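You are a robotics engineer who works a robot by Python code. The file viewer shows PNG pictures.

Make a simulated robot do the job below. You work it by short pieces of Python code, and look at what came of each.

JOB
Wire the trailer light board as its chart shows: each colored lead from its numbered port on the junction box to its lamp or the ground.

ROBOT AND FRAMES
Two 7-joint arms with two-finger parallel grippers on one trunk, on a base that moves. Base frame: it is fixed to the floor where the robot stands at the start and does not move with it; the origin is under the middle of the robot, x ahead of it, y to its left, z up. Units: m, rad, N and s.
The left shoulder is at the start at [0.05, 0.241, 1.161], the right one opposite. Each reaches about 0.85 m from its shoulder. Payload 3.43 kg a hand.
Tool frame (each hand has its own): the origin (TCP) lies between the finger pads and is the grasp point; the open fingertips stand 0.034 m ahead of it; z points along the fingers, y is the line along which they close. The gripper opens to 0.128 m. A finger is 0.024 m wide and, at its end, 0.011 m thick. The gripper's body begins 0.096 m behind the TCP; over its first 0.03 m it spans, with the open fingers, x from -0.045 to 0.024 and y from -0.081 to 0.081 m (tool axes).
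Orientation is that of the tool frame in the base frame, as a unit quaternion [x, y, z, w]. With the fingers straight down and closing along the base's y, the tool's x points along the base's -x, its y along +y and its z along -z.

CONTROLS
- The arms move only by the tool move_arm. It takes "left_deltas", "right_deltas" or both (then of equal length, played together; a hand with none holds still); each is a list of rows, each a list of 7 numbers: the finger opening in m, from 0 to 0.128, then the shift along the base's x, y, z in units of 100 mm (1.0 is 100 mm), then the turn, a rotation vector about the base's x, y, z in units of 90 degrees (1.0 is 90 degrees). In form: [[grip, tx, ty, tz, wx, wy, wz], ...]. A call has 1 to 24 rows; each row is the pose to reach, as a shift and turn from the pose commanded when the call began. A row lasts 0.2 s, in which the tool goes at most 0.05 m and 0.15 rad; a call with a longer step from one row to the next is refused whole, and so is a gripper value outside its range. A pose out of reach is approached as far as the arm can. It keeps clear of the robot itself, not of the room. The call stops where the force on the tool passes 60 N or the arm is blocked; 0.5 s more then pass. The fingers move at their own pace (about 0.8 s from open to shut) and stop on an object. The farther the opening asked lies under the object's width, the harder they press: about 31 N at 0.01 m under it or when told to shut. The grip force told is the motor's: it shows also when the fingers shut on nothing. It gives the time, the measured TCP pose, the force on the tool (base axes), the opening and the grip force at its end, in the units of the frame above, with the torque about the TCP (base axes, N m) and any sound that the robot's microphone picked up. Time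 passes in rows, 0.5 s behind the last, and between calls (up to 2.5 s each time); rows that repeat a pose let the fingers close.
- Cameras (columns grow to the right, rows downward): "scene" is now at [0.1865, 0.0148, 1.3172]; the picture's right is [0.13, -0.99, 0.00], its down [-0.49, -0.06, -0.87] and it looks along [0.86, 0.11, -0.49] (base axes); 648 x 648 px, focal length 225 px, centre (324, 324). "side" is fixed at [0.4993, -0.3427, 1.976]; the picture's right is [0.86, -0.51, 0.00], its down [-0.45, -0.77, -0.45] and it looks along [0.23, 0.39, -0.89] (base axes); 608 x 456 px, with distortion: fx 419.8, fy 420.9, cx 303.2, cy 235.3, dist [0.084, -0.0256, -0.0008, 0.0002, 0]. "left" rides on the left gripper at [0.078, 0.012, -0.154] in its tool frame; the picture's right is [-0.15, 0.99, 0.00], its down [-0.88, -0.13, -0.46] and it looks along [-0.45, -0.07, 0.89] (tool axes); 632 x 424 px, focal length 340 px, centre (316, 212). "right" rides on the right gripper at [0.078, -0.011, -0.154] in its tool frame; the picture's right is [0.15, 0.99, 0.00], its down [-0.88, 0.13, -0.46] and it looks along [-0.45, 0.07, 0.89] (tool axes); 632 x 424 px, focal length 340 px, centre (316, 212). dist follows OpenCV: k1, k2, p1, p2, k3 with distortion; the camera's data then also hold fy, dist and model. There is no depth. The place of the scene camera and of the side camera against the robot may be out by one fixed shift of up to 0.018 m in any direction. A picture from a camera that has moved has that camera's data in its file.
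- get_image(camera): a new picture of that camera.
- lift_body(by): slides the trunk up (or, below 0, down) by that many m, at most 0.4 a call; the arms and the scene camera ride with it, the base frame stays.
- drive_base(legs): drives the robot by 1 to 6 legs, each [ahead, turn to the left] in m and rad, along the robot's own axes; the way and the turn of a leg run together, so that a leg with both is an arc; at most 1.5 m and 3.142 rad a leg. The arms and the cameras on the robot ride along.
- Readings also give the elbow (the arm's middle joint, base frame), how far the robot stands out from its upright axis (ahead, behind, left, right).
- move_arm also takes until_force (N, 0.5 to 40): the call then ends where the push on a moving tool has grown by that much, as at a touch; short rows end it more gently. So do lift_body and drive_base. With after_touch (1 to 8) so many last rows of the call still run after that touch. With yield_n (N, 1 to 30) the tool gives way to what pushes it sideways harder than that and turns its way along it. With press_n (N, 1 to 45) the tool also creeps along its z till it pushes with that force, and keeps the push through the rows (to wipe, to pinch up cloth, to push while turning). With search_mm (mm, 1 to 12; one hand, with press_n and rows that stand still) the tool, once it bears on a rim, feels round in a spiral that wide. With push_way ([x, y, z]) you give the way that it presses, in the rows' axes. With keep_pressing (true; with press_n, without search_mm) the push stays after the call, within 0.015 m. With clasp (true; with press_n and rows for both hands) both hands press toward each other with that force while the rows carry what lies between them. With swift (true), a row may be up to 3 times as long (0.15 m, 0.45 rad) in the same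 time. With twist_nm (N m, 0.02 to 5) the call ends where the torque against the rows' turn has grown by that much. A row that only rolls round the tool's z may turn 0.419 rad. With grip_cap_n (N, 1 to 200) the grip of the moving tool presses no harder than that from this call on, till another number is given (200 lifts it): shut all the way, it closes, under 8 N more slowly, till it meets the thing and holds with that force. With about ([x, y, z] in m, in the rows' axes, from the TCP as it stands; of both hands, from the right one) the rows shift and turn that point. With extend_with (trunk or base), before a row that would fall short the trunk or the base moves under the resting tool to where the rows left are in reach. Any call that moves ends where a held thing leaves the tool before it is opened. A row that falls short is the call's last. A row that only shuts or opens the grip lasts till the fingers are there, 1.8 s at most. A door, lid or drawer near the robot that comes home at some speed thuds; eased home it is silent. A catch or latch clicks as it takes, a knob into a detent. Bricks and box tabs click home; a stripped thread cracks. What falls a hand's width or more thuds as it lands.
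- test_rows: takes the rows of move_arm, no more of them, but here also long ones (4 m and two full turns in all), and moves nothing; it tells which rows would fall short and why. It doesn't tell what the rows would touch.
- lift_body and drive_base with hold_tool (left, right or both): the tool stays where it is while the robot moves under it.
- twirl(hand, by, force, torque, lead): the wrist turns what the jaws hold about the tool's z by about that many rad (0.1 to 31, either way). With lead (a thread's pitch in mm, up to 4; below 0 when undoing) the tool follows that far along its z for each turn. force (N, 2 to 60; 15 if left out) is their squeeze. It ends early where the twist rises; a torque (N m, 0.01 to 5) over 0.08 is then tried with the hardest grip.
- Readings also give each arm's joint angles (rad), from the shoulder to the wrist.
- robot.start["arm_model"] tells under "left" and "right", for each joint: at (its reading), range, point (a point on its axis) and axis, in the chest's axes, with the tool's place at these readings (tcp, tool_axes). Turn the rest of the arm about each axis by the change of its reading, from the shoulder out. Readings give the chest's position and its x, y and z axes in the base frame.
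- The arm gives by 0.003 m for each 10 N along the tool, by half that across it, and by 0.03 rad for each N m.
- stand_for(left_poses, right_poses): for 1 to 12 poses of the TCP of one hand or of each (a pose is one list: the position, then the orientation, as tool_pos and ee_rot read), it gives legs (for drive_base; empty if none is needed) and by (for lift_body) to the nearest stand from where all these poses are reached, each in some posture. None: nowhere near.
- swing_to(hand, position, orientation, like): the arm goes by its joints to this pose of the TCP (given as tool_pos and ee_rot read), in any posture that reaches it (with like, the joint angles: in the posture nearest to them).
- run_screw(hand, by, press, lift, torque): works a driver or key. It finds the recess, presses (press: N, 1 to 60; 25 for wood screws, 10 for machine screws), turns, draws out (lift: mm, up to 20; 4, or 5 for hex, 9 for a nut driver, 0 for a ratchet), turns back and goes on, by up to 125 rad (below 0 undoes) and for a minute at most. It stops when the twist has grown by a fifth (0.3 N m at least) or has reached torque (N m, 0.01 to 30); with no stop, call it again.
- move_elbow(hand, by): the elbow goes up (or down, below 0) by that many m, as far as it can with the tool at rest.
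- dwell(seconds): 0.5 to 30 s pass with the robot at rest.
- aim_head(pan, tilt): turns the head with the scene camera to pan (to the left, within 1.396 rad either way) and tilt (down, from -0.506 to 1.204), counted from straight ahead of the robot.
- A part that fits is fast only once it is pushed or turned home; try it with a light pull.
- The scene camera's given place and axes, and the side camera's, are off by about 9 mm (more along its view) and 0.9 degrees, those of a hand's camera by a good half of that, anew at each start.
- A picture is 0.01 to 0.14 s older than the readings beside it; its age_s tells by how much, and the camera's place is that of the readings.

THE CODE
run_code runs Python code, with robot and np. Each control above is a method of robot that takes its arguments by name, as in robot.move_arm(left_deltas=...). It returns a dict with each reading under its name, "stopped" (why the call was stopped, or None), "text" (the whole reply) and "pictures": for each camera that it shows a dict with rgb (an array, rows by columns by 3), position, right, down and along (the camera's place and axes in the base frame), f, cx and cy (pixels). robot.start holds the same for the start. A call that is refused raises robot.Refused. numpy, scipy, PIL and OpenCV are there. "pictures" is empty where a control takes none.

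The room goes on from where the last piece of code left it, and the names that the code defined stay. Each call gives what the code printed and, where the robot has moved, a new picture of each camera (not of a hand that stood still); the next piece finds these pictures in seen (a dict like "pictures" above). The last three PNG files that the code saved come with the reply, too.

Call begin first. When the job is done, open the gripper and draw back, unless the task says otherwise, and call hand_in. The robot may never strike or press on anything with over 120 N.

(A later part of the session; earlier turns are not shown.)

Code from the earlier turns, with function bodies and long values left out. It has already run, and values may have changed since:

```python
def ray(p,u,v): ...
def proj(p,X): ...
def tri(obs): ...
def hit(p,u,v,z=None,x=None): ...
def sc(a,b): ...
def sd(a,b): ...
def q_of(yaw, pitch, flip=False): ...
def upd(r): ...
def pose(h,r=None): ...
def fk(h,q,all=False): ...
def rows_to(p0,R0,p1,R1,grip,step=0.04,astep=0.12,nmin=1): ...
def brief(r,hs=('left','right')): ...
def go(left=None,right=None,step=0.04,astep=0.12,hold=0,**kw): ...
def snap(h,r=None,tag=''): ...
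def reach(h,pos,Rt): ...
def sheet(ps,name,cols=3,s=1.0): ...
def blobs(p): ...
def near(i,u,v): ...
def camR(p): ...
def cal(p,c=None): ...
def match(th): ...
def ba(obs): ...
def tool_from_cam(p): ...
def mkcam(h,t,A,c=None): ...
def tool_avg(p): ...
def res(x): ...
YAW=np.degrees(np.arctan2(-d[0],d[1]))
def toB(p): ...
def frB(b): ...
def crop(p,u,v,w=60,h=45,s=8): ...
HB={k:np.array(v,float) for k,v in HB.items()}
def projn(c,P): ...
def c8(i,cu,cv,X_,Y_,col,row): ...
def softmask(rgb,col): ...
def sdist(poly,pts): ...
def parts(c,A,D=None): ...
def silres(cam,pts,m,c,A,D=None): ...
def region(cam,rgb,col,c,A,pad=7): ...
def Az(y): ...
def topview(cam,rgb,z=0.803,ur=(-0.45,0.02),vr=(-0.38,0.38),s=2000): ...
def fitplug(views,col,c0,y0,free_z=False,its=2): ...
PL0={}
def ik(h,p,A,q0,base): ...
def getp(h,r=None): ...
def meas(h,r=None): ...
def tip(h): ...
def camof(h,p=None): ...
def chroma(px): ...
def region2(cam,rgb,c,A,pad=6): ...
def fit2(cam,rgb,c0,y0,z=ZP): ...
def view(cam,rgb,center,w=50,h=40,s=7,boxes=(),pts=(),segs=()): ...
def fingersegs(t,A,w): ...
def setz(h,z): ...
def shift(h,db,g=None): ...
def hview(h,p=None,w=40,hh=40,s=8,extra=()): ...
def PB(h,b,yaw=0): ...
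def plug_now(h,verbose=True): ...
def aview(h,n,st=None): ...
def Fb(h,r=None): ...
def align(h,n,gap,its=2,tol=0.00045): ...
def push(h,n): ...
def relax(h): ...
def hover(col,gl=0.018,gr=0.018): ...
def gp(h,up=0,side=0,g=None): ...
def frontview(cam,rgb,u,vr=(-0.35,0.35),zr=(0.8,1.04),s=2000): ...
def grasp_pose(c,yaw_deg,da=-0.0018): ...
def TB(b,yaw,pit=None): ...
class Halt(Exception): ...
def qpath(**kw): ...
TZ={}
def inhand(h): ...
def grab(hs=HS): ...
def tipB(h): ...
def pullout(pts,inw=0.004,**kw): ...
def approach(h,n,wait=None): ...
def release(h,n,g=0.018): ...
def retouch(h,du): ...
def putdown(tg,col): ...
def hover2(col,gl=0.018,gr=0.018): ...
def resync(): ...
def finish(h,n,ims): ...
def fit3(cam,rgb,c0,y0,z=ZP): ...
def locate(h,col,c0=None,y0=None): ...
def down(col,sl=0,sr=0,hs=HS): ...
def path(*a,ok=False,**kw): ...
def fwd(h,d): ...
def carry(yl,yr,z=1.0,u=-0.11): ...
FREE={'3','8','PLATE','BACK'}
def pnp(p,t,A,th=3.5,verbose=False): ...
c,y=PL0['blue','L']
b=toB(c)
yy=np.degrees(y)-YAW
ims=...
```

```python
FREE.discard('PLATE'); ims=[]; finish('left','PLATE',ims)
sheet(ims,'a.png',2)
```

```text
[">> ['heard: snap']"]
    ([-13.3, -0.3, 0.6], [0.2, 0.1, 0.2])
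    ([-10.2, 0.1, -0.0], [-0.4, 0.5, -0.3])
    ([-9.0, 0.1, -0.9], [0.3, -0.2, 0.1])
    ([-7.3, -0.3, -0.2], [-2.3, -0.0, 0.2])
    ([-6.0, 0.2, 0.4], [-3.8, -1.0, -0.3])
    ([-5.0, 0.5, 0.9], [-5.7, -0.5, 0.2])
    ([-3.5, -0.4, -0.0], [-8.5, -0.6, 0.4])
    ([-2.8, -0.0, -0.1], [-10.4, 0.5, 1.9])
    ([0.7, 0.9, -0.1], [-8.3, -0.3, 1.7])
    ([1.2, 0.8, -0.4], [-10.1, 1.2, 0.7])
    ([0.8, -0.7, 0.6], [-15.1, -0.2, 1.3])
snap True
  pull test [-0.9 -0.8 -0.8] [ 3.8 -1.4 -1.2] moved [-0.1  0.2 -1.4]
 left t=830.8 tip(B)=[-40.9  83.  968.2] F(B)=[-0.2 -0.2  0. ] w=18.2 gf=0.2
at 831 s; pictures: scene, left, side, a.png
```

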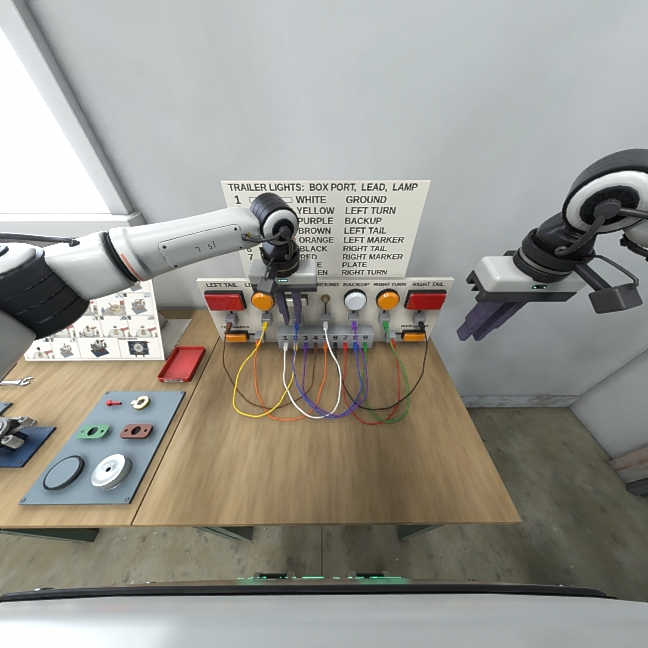

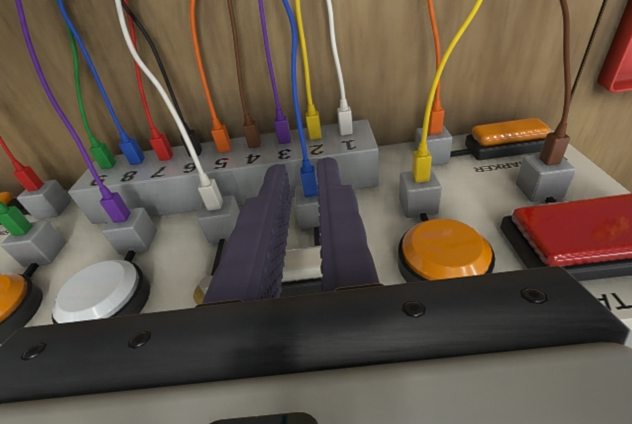

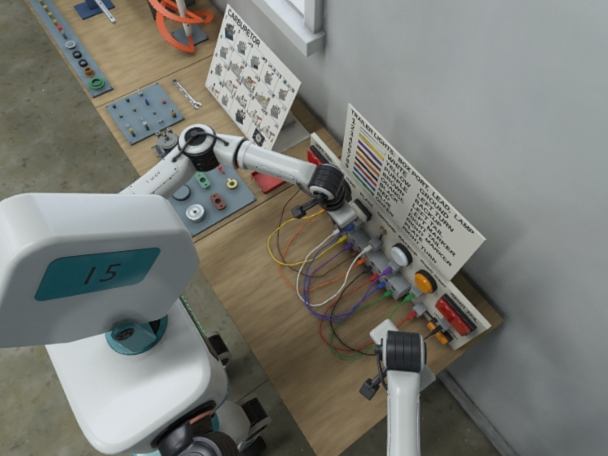

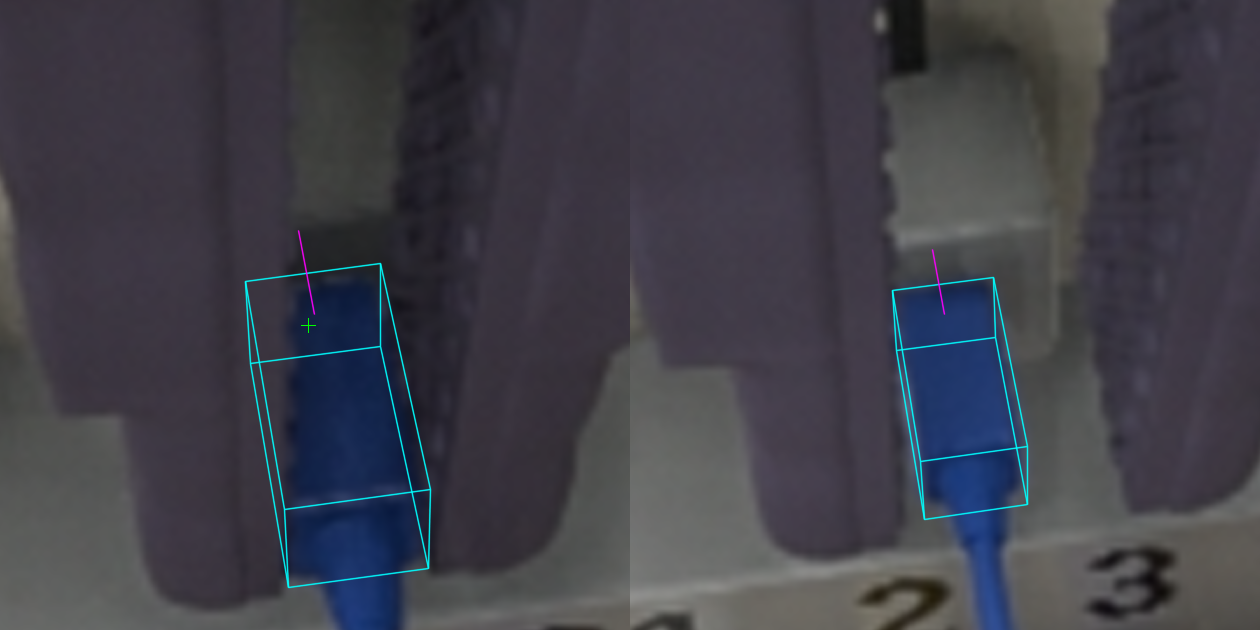

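```python
from PIL import Image
path(left=[TB([-0.07,0.085,1.0],0)])
path(left=[shift('left',[0,0,0],0.10)],right=[shift('right',[0,0,0],0.10)])
im1=getp('left') if False else robot.get_image(camera='left')
def rgb(r,c):
    if isinstance(r,dict) and 'pictures' in r: return r['pictures'][c]['rgb']
    return r['rgb']
a=np.array(rgb(im1,'left')).astype(np.uint8)
Image.fromarray(a[::-1,::-1]).resize((1264,848),Image.LANCZOS).save('l.png')
path(left=[TB([-0.10,0.14,1.02],0),TB([-0.16,0.28,1.03],0)])
s=np.array(rgb(robot.get_image(camera='scene'),'scene')).astype(np.uint8)
Image.fromarray(s[170:440,185:465]).resize((1260,1215),Image.LANCZOS).save('s.png')
```

```text
left t=831.7 tip(B)=[ -70.2   84.5 1000.8] F(B)=[ 0.3 -0.   0. ] w=18.2 gf=0.0
 left t=833.3 tip(B)=[ -70.4   84.4 1000.6] F(B)=[-0.1 -0.1 -0.2] w=99.9 gf=0.1
 right t=833.3 tip(B)=[-159.5 -280.3 1030.1] F(B)=[ 0.3 -0.6  0.7] w=99.9 gf=0.1
 left t=835.7 tip(B)=[-161.   280.3 1030.2] F(B)=[-0.1  0.  -0.5] w=99.9 gf=0.1
at 836 s; pictures: scene, right, left, side, l.png, s.png
```

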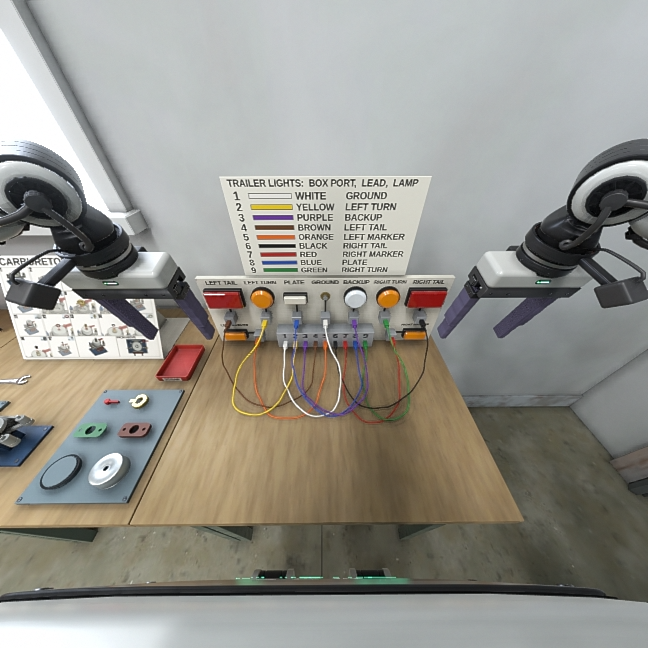

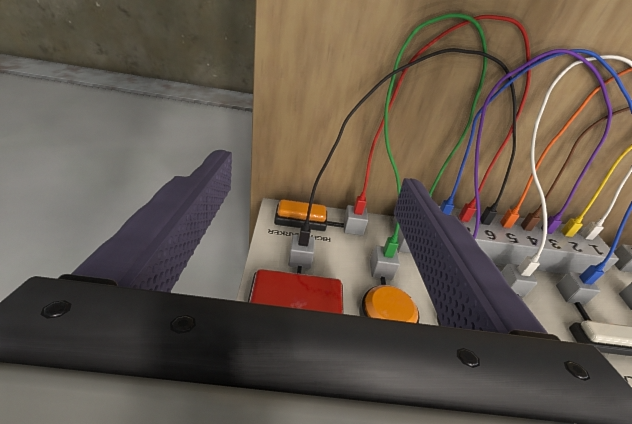

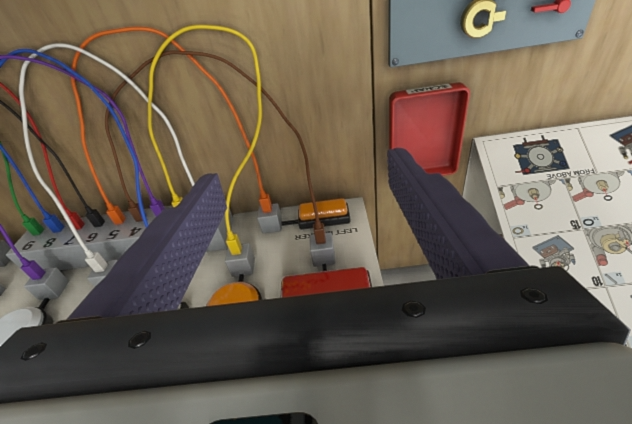

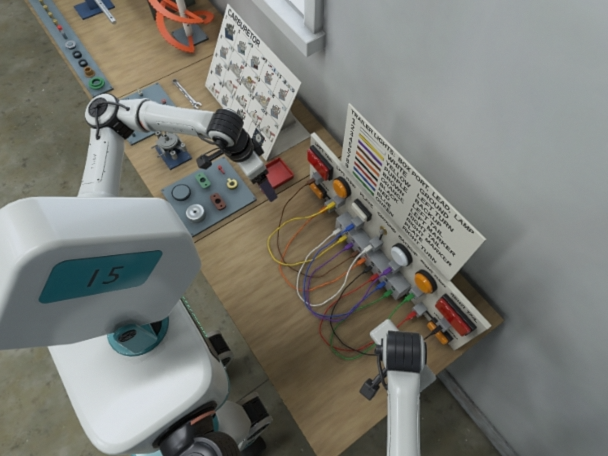

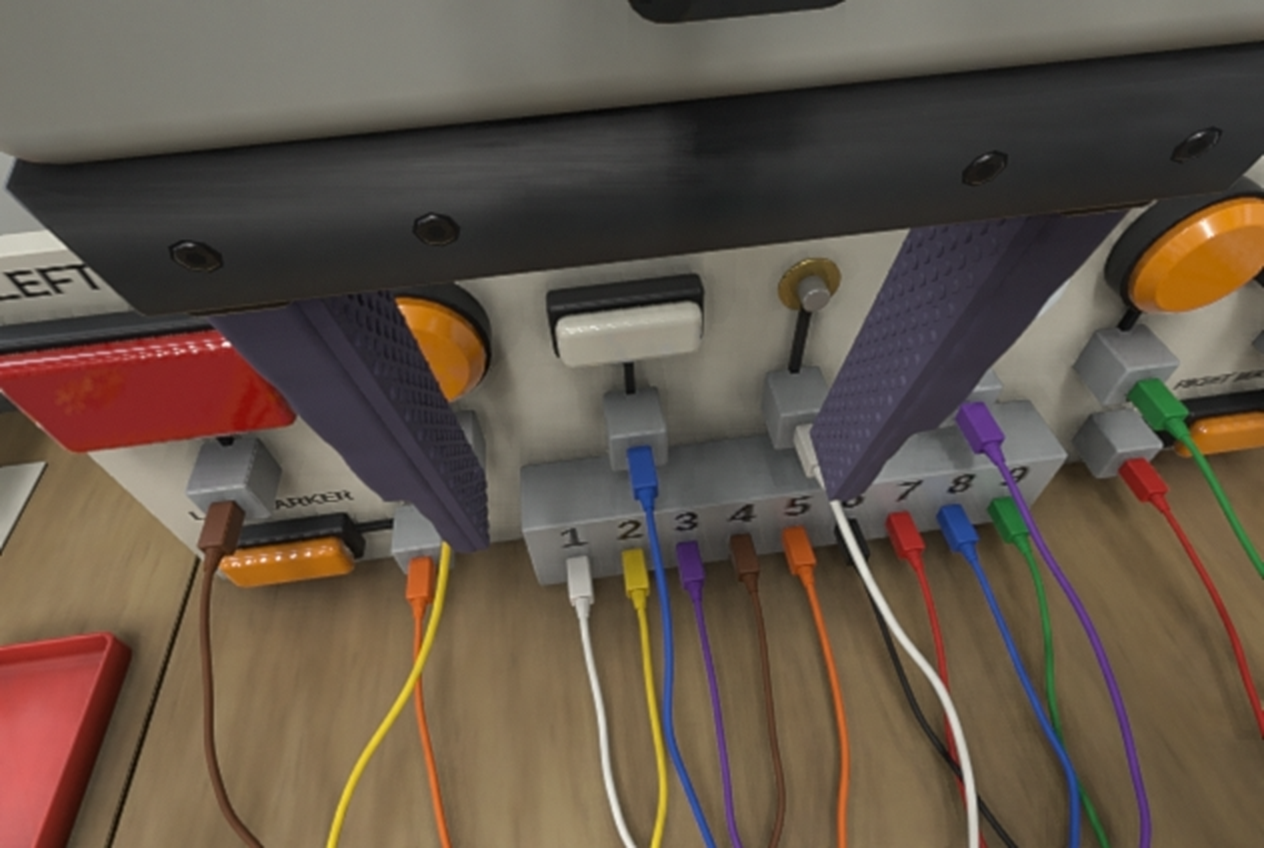

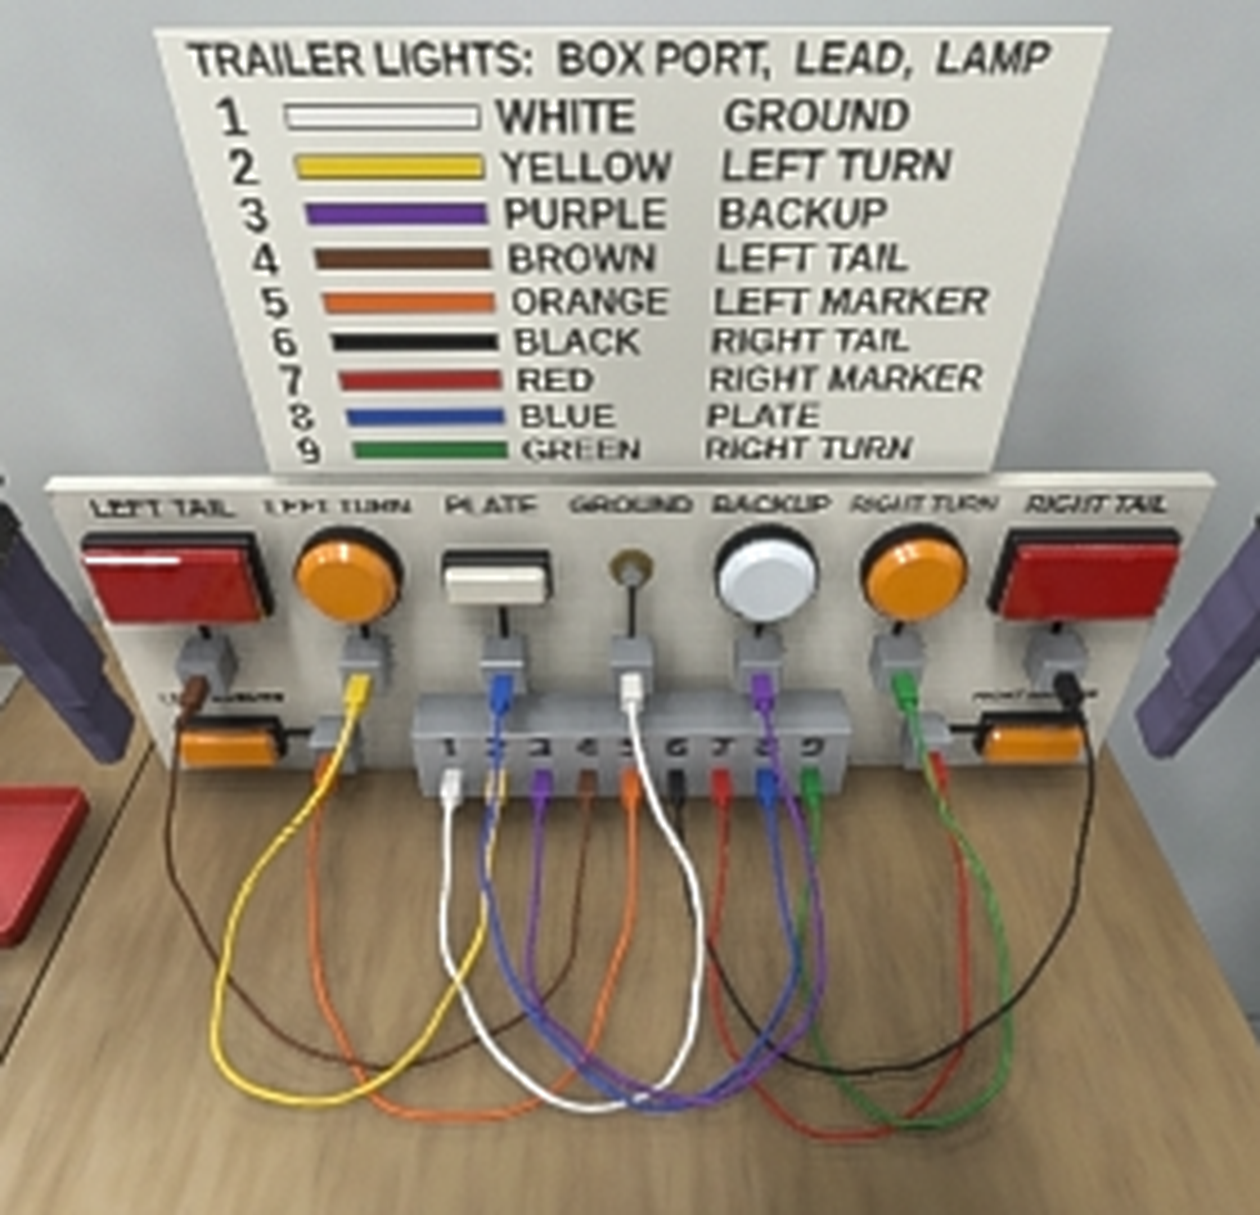

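```python
r=robot.dwell(seconds=4)
print(r['text'][:900])
s2=np.array(rgb(robot.get_image(camera='scene'),'scene')).astype(np.uint8)
Image.fromarray(s2[270:435,190:460]).resize((1350,825),Image.LANCZOS).save('s.png')
```

```text
time_s: 839.7
left_tool_pos: [0.7097, 0.2646, 1.0632]
left_ee_rot: [-0.041, 0.993, 0.005, 0.111]
left_contact_force: [-0.1, 0.4, 1.2]
left_mean force: [-0.02, -0.11, 0.06]
left_ft_torque: [0.01, 0.0, 0.01]
left_grip_width: 0.0999
left_grasp_force: 0.1
left_joint angles: [1.799, 1.028, -1.473, 1.97, -1.532, 1.665, -2.196]
left_elbow: [0.459, 0.4728, 1.2248]
right_tool_pos: [0.758, -0.2947, 1.0624]
right_ee_rot: [-0.04, 0.993, 0.006, 0.114]
right_contact_force: [0.0, 0.7, -0.2]
right_mean force: [-0.02, 0.14, -0.04]
right_ft_torque: [0.02, 0.02, 0.0]
right_grip_width: 0.0999
right_grasp_force: 0.1
right_joint angles: [1.824, 1.096, -1.504, 1.957, -1.527, 1.648, -2.279]
right_elbow: [0.5228, -0.5308, 1.222]
trunk travel left (down, up): [-0.353, 0.049]
robot x, y, heading: [0.277, -0.0392, 0.079]
stands out: [0.478, 0.28, 0.56, 0.571]
chest position: [0.2787, -0.0385, 1.1812]
chest axes: [[
at 840 s; pictures: scene, side, s.png
```

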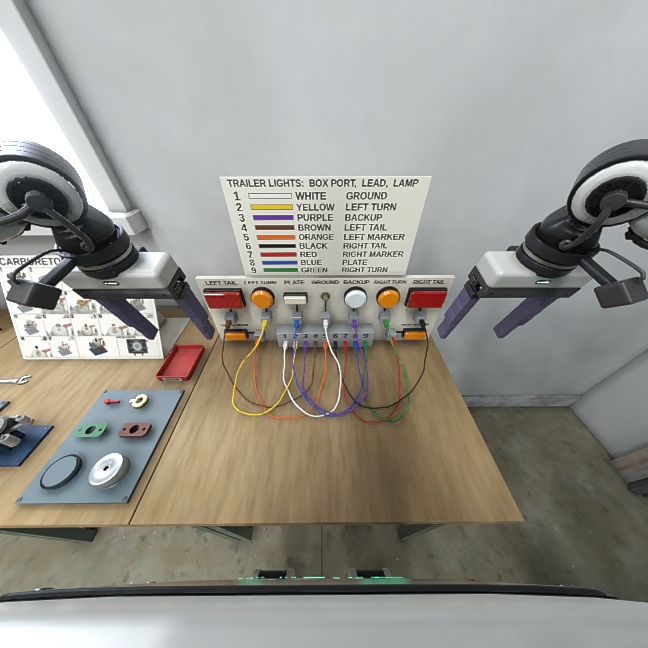

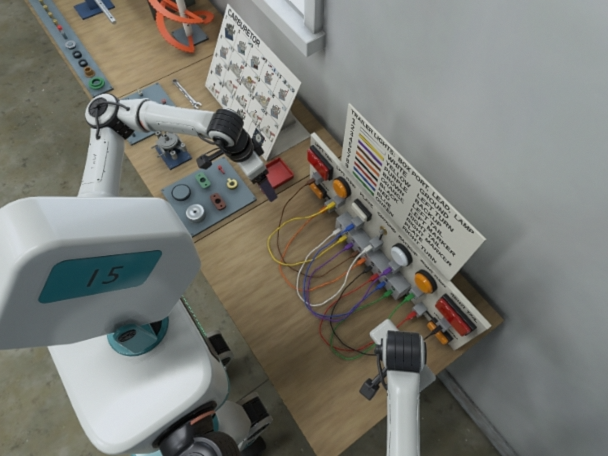

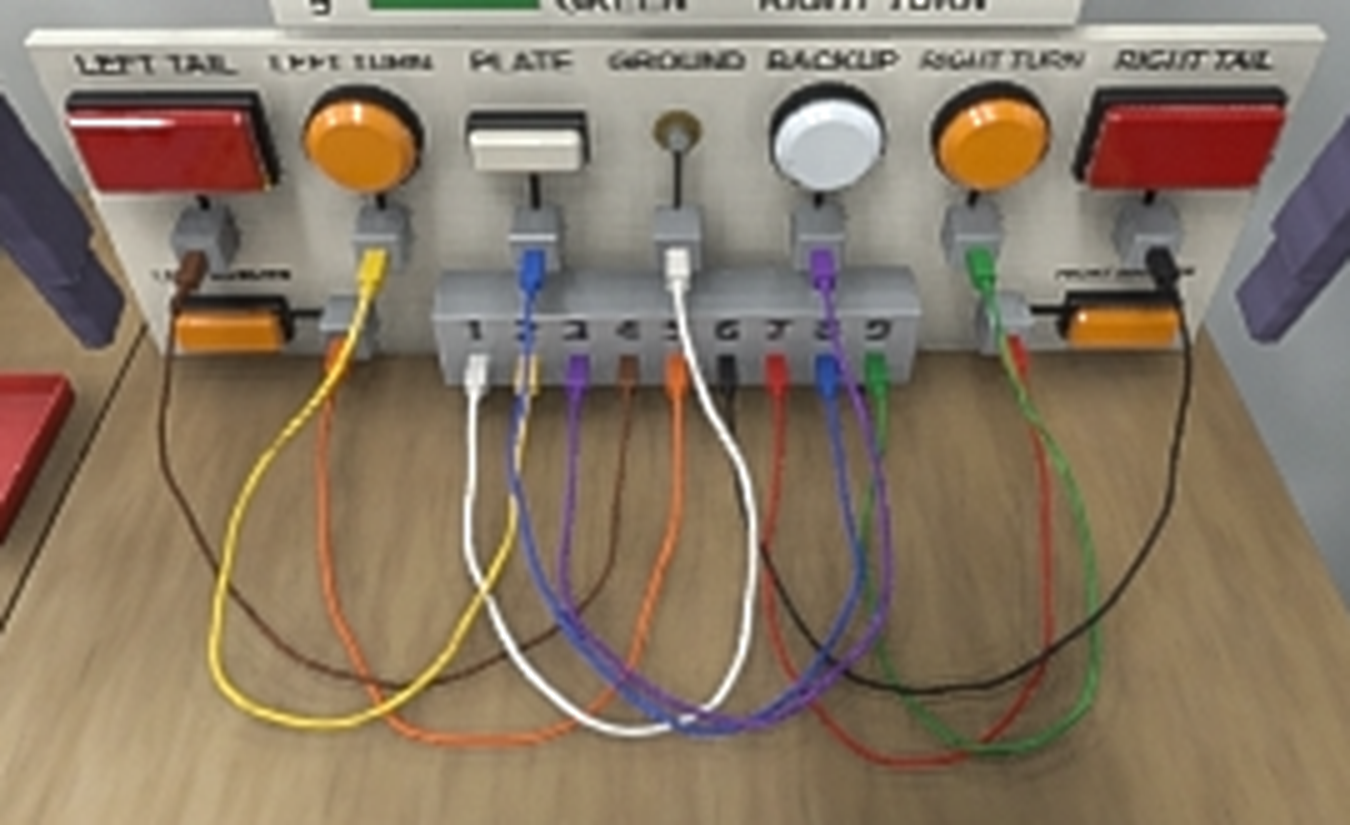

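Request:
hand_in()

```text
Handed in.
```

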